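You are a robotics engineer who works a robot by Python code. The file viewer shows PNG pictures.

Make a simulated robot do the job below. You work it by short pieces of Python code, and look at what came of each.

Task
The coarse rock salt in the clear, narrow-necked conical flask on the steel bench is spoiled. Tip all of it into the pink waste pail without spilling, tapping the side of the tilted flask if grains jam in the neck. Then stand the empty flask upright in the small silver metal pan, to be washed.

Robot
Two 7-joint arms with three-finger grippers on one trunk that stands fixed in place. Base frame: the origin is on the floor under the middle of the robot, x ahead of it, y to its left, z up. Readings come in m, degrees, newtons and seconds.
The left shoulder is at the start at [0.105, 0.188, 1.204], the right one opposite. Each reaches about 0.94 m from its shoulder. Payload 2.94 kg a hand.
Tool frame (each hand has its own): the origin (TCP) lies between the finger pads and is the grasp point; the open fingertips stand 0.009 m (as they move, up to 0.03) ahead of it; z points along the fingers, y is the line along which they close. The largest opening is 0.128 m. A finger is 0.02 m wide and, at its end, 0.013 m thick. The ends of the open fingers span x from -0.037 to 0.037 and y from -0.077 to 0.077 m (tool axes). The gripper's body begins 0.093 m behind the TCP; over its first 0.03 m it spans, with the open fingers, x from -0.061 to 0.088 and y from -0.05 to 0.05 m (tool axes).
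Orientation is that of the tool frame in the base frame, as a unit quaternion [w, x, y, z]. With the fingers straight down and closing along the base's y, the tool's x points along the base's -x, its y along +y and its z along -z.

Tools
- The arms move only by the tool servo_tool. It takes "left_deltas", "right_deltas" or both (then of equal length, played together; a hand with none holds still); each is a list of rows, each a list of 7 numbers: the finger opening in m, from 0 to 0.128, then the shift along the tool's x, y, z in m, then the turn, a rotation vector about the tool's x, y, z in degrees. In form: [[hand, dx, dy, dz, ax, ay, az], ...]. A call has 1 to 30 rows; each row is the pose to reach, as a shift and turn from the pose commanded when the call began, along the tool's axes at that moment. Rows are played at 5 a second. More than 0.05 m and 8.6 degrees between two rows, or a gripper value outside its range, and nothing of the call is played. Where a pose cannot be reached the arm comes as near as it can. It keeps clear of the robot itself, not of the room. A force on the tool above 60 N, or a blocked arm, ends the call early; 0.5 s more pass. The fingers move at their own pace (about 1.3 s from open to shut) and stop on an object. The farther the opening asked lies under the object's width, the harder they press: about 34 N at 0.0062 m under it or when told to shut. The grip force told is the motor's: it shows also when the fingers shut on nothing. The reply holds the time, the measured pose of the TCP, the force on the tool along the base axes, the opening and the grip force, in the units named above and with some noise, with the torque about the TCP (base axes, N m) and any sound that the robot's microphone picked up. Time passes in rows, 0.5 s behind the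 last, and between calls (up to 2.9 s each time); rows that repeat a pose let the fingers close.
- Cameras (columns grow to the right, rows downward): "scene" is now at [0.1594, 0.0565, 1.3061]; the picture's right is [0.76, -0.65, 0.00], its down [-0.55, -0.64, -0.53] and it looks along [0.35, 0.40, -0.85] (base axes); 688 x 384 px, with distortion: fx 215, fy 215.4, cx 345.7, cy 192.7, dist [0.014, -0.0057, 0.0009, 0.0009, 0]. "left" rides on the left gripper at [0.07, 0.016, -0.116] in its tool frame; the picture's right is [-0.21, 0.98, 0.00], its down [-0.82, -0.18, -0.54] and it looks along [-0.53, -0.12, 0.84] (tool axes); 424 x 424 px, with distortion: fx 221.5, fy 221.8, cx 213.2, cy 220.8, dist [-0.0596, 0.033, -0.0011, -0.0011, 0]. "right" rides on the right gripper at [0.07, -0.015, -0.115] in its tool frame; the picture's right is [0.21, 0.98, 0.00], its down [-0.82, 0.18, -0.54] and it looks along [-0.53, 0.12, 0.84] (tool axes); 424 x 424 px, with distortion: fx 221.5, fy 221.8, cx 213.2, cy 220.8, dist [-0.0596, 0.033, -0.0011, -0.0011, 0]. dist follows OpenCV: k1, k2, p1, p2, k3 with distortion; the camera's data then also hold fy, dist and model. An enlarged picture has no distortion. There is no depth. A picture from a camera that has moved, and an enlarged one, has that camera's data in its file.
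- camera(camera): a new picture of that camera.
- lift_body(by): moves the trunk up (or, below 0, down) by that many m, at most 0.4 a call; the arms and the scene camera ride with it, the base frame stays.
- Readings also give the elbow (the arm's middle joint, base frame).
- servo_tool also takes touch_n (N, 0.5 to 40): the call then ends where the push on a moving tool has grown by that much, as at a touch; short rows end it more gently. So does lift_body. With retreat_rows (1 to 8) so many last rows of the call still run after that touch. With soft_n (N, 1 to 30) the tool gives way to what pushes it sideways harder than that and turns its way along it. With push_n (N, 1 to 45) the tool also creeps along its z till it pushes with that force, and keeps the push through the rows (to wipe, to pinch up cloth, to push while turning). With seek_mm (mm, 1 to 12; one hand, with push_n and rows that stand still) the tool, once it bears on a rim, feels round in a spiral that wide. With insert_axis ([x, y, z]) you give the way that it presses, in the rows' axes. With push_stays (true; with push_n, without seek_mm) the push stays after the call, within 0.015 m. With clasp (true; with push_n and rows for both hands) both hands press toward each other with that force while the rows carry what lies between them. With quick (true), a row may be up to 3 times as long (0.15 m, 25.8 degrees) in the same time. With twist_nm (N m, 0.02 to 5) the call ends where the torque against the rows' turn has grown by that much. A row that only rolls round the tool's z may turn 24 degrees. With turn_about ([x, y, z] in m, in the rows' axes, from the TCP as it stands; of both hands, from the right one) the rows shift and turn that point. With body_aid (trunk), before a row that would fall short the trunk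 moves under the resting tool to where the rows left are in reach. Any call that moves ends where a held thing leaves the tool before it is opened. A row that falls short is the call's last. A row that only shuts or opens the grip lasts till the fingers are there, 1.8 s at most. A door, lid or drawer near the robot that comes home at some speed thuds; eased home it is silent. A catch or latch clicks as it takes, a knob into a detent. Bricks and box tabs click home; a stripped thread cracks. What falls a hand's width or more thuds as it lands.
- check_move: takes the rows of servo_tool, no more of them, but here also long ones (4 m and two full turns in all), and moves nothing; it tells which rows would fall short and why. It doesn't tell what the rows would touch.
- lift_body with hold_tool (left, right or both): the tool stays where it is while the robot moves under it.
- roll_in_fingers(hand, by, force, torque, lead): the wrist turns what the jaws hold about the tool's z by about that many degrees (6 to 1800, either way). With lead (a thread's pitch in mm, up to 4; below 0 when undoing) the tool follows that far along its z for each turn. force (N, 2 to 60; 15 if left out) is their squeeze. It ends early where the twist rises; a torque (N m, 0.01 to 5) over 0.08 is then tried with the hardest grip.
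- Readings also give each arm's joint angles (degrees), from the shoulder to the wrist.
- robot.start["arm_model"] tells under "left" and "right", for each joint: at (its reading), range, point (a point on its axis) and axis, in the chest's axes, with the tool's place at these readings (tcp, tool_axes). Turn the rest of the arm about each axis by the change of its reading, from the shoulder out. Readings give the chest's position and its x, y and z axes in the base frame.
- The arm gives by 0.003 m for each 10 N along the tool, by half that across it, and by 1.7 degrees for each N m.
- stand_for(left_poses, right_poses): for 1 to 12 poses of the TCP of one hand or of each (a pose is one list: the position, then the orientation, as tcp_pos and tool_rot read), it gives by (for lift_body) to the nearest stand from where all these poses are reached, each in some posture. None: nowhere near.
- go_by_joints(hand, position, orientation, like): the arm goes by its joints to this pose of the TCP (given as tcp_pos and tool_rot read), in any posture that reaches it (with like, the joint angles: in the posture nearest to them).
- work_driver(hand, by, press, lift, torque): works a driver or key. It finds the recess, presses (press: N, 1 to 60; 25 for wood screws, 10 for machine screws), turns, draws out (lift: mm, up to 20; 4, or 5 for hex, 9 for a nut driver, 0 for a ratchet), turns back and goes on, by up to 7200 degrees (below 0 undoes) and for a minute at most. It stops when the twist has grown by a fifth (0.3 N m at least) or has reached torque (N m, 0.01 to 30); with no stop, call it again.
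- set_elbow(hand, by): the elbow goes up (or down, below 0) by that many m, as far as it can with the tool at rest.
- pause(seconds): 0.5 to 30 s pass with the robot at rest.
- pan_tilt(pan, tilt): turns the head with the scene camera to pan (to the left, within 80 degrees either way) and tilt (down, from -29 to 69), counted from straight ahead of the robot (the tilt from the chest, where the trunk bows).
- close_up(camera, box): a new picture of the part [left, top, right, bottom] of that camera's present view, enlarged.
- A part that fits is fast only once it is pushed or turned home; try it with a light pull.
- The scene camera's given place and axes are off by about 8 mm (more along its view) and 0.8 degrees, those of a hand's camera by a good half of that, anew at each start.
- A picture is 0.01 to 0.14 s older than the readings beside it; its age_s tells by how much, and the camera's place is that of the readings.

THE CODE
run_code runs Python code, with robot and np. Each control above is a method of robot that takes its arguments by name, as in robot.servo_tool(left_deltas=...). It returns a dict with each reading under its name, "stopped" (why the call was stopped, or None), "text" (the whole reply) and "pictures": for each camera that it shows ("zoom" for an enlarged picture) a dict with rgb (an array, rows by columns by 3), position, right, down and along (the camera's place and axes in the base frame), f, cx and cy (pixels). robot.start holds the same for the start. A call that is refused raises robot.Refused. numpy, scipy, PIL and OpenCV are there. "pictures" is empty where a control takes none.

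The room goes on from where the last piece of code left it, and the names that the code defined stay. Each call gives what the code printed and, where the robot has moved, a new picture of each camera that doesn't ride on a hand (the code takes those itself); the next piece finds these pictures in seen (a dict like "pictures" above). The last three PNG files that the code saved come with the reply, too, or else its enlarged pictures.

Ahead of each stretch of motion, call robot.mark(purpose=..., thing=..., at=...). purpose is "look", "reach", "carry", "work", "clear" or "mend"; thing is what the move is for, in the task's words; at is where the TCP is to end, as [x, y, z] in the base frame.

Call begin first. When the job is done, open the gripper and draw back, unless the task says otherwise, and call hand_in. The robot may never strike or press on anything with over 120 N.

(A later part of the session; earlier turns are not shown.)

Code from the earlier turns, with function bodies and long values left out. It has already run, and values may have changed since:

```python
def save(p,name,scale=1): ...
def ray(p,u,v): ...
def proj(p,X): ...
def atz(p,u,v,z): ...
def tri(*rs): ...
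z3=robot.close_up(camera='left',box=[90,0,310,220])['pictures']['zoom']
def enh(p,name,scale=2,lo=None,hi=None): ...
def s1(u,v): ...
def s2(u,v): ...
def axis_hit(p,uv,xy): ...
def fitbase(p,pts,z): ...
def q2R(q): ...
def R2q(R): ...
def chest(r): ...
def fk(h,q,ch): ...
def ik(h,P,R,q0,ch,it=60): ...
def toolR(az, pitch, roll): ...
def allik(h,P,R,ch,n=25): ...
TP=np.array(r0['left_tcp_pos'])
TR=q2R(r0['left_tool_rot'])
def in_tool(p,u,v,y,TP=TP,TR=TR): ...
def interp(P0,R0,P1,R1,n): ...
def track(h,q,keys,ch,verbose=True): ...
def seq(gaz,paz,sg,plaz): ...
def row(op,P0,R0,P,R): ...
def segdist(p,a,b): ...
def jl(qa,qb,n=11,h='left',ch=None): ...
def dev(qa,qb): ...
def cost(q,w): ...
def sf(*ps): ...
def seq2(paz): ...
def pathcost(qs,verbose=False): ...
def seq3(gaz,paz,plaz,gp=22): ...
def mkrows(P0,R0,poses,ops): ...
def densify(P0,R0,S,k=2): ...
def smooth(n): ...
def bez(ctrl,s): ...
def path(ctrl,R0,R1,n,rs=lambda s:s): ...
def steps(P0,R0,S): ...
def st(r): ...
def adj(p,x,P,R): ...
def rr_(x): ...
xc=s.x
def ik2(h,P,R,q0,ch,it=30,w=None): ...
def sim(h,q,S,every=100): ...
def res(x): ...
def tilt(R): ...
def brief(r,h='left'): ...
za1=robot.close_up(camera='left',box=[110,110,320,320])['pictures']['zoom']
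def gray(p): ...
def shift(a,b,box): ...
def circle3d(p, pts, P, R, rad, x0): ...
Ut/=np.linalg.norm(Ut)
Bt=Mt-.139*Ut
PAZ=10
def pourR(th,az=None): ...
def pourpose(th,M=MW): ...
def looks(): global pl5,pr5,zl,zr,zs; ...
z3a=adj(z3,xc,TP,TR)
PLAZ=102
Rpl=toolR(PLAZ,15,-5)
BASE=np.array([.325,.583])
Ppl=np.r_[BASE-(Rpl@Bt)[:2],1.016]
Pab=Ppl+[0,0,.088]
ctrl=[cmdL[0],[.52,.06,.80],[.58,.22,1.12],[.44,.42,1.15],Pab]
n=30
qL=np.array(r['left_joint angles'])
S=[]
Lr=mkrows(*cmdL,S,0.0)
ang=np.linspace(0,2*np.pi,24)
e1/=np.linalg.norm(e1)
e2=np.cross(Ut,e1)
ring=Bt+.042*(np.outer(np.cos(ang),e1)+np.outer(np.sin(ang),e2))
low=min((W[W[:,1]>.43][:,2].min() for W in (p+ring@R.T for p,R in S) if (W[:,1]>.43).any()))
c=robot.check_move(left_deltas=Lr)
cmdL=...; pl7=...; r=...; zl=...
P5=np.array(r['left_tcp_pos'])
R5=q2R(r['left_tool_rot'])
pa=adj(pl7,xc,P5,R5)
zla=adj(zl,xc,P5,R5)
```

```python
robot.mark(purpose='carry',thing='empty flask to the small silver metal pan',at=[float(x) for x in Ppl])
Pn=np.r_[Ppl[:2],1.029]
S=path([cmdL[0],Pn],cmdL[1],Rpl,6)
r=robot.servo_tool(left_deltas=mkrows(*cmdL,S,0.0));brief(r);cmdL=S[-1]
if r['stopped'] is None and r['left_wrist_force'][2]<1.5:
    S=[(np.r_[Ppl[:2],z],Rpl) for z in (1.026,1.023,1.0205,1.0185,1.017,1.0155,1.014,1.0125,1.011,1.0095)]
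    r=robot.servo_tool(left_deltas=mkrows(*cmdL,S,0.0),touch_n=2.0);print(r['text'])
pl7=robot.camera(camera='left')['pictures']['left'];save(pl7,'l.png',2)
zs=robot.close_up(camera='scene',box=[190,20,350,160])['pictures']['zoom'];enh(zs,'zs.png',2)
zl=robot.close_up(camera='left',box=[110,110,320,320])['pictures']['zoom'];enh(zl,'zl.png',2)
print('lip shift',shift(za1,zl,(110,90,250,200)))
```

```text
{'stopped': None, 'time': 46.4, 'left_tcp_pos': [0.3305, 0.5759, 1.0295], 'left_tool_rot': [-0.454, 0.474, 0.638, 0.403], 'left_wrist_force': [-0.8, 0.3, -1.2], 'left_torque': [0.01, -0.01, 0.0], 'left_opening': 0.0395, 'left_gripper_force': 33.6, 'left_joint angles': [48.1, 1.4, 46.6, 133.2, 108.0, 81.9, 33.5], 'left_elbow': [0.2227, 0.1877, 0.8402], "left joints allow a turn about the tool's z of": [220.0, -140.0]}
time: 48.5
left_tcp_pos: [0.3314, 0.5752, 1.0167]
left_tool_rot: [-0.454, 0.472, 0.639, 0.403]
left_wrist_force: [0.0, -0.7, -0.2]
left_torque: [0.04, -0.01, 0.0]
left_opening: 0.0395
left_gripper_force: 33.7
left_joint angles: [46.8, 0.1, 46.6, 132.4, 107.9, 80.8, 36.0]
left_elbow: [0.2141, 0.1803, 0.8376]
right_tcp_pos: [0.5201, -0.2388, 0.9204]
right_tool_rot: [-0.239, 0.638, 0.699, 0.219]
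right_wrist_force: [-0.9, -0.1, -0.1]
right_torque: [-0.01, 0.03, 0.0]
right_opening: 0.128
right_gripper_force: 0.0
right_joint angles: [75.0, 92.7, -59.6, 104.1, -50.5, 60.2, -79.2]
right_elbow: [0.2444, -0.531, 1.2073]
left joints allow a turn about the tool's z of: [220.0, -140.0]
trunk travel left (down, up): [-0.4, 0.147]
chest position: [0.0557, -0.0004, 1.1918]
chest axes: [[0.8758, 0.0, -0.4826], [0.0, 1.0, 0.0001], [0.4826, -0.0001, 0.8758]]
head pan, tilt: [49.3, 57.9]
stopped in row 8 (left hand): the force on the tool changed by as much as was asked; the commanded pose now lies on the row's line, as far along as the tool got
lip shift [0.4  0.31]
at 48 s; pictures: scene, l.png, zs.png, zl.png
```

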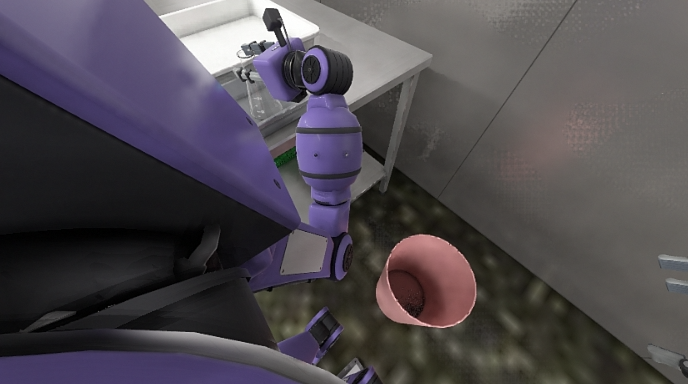

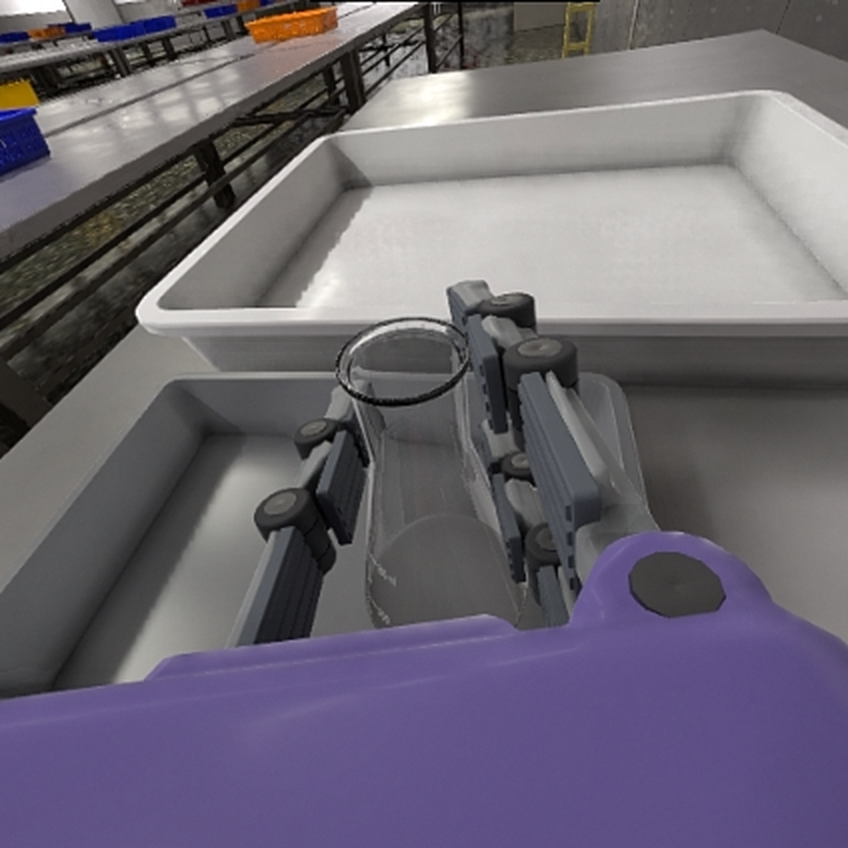

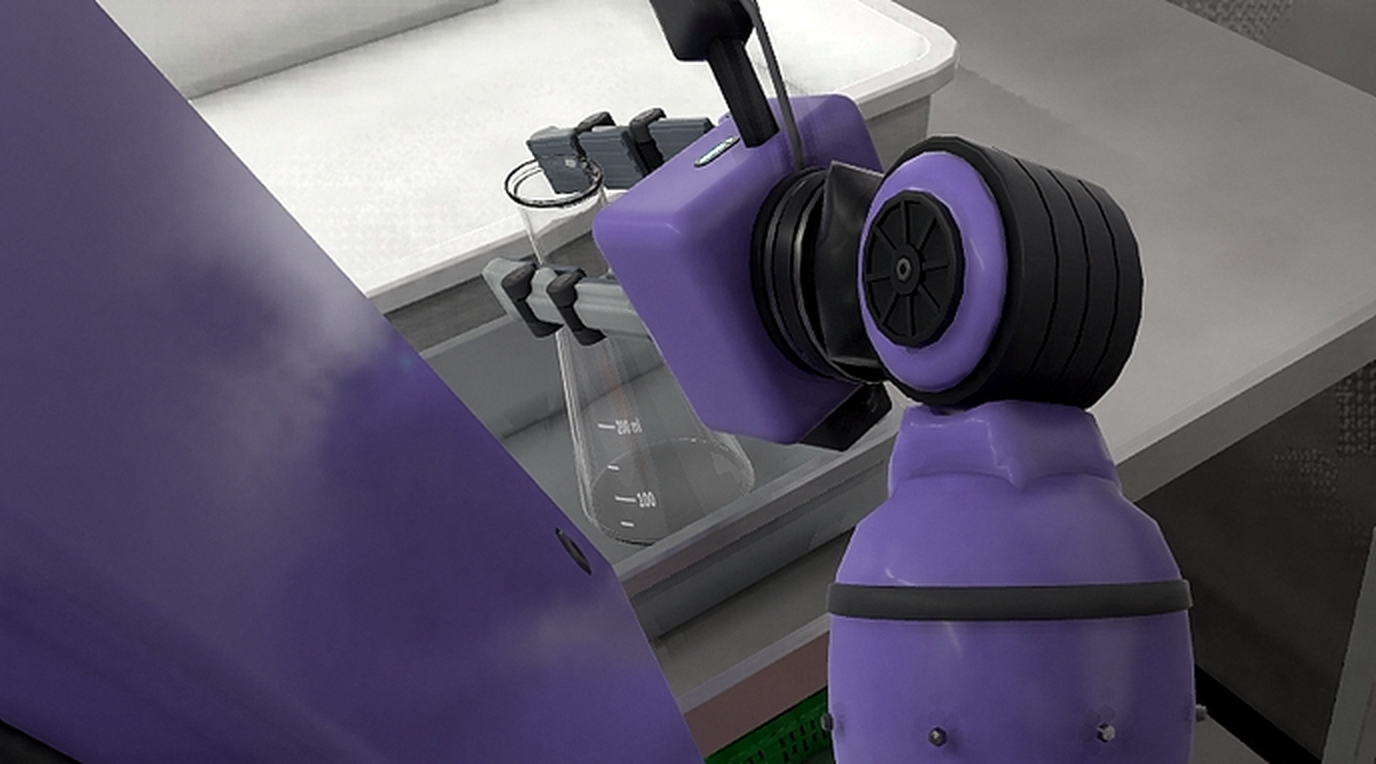

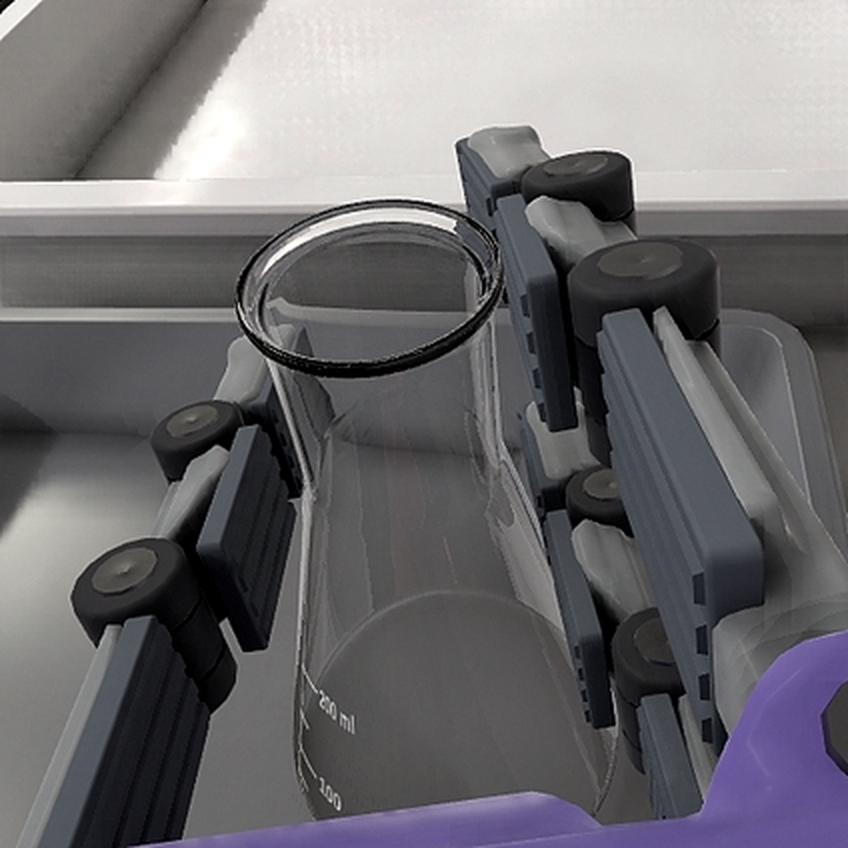

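```python
cmdL=(np.array(r['left_tcp_pos']),Rpl)
zb_=Rpl[:,2]
Pend=cmdL[0]-zb_*.16+[.035,0,.01]
S=[cmdL]*4+path([cmdL[0],cmdL[0]-zb_*.07,cmdL[0]-zb_*.12,Pend],Rpl,Rpl,10)
ops=[.05,.065,.08,.095]+[.10]*10
Lr=mkrows(*cmdL,S,ops)
c=robot.check_move(left_deltas=Lr);print(c['text'],steps(*cmdL,S))
if 'every row' in c['text']:
    robot.mark(purpose='clear',thing='empty flask in the small silver metal pan',at=[float(x) for x in Pend])
    r=robot.servo_tool(left_deltas=Lr);print(r['text']);cmdL=S[-1]
    pl8=robot.camera(camera='left')['pictures']['left'];save(pl8,'l.png',2)
    zs=robot.close_up(camera='scene',box=[190,20,350,160])['pictures']['zoom'];enh(zs,'zs.png',2)
    zp=robot.close_up(camera='scene',box=[335,205,515,355])['pictures']['zoom'];enh(zp,'zp.png',2)
```

```text
every row is in reach (np.float64(0.021944223381577994), np.float64(0.0))
time: 52.9
left_tcp_pos: [0.3969, 0.4259, 1.0697]
left_tool_rot: [-0.453, 0.473, 0.638, 0.404]
left_wrist_force: [0.7, -0.1, 0.3]
left_torque: [0.01, -0.02, -0.03]
left_opening: 0.0994
left_gripper_force: 0.0
left_joint angles: [58.2, -11.2, 27.1, 130.1, 80.4, 88.4, 37.2]
left_elbow: [0.2569, 0.086, 0.8746]
right_tcp_pos: [0.5202, -0.2387, 0.9205]
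right_tool_rot: [-0.239, 0.638, 0.699, 0.219]
right_wrist_force: [1.5, 1.0, 0.0]
right_torque: [0.01, 0.01, 0.01]
right_opening: 0.128
right_gripper_force: 0.1
right_joint angles: [75.0, 92.7, -59.6, 104.1, -50.5, 60.3, -79.2]
right_elbow: [0.2444, -0.531, 1.2073]
left joints allow a turn about the tool's z of: [210.0, -130.0]
trunk travel left (down, up): [-0.4, 0.147]
chest position: [0.0558, -0.0003, 1.1918]
chest axes: [[0.8758, 0.0, -0.4827], [0.0, 1.0, 0.0], [0.4827, 0.0, 0.8758]]
head pan, tilt: [49.3, 57.9]
at 53 s; pictures: scene, l.png, zs.png, zp.png
```

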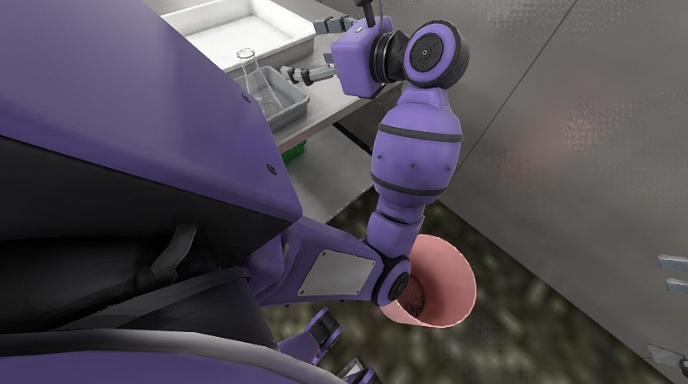

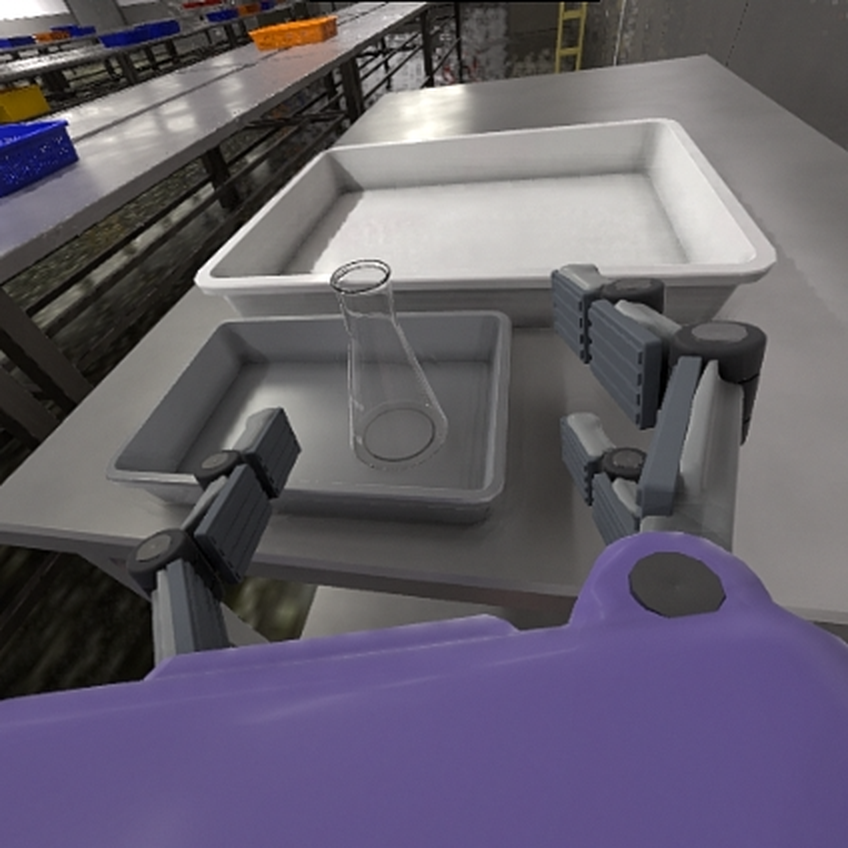

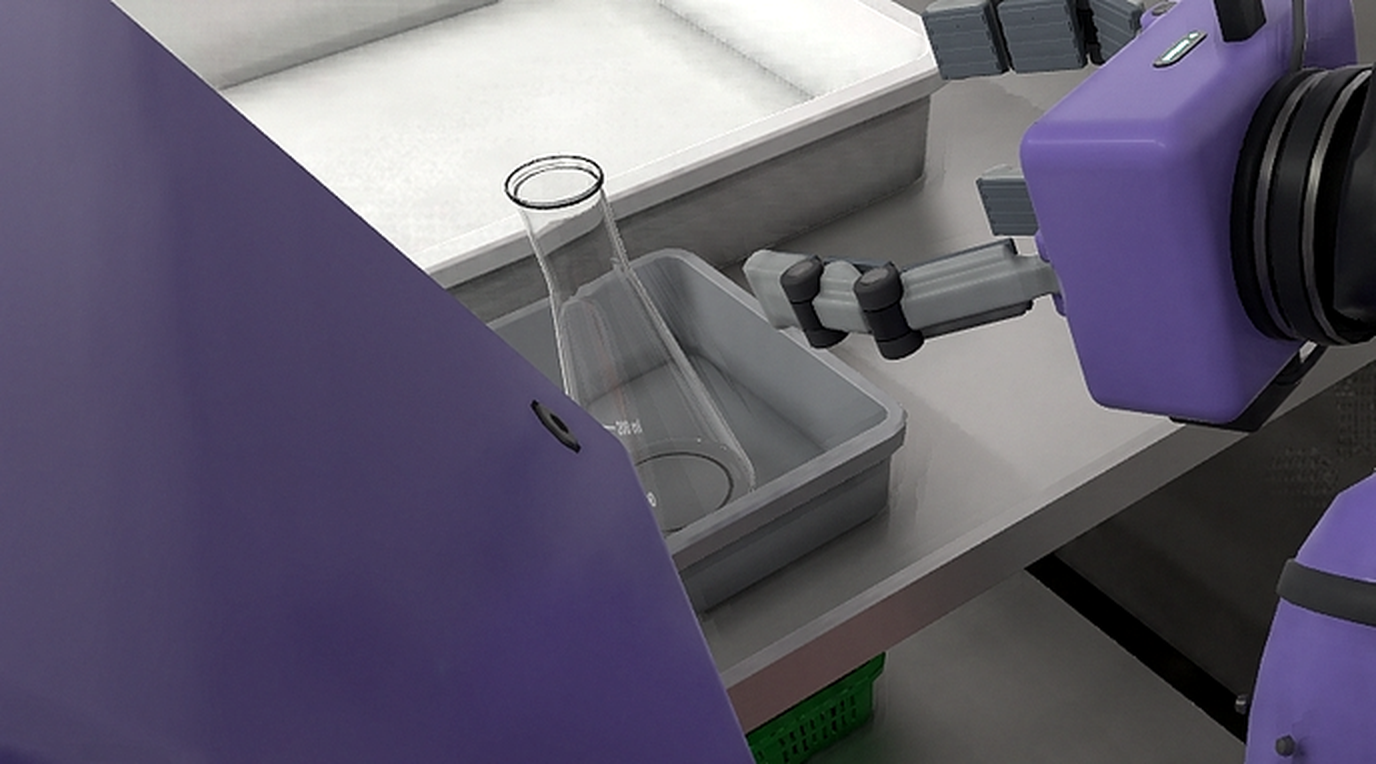

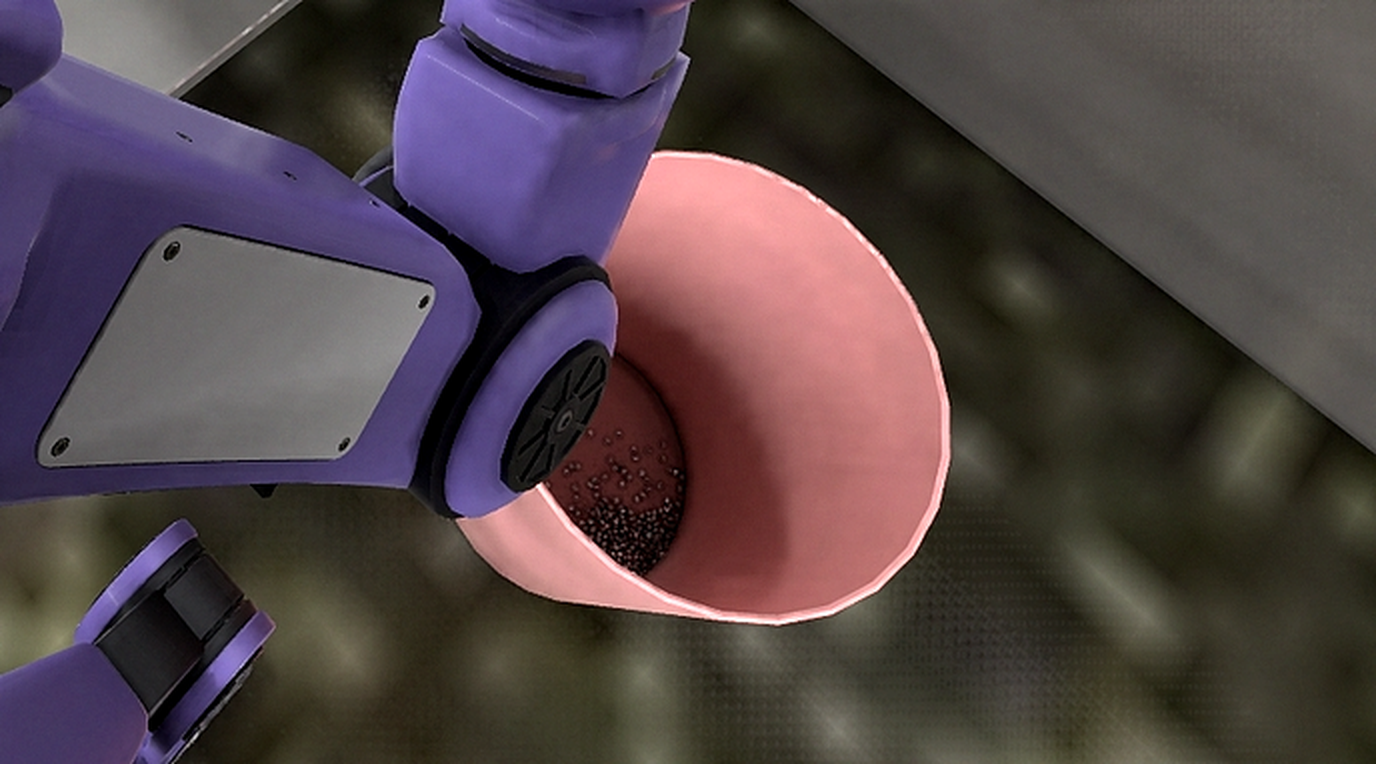

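```python
f1=robot.close_up(camera='left',box=[135,120,260,245])['pictures']['zoom'];enh(f1,'f1.png',2)
f2=robot.close_up(camera='right',box=[90,80,290,280])['pictures']['zoom'];enh(f2,'f2.png',2)
```

```text
at 53 s; pictures: f1.png, f2.png
```

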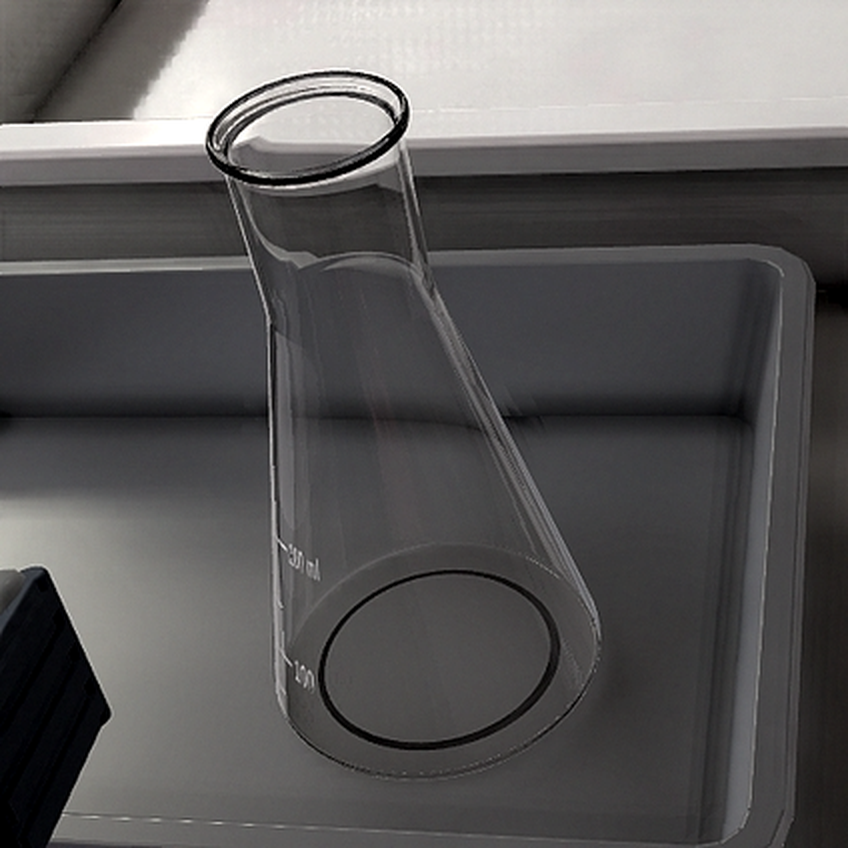

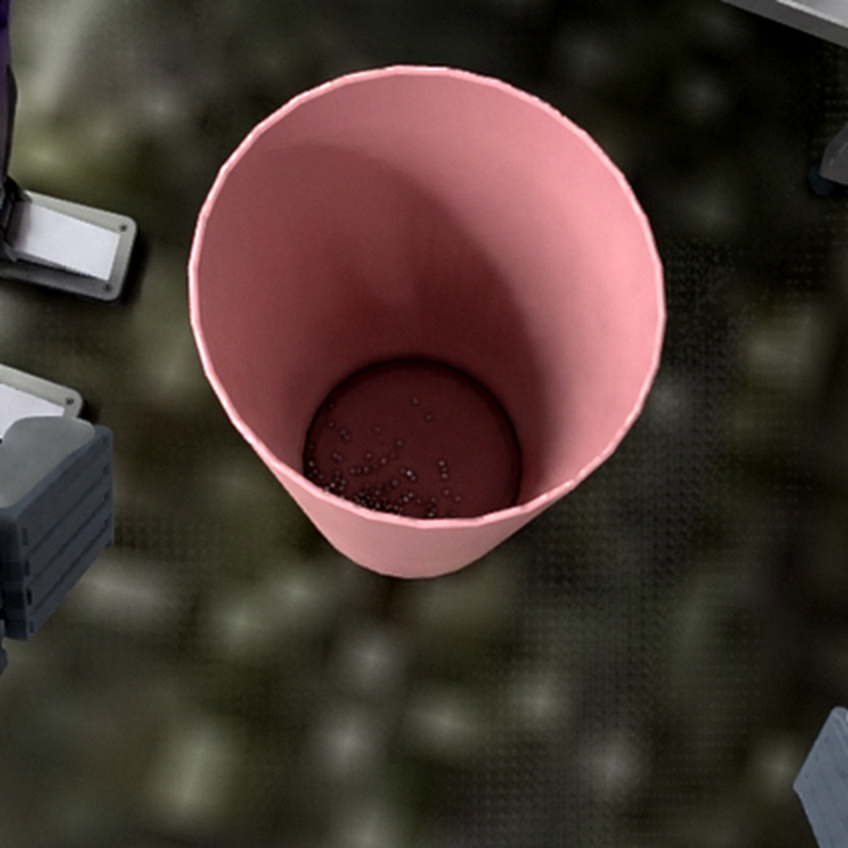

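Request:
hand_in()

```text
Handed in.
```

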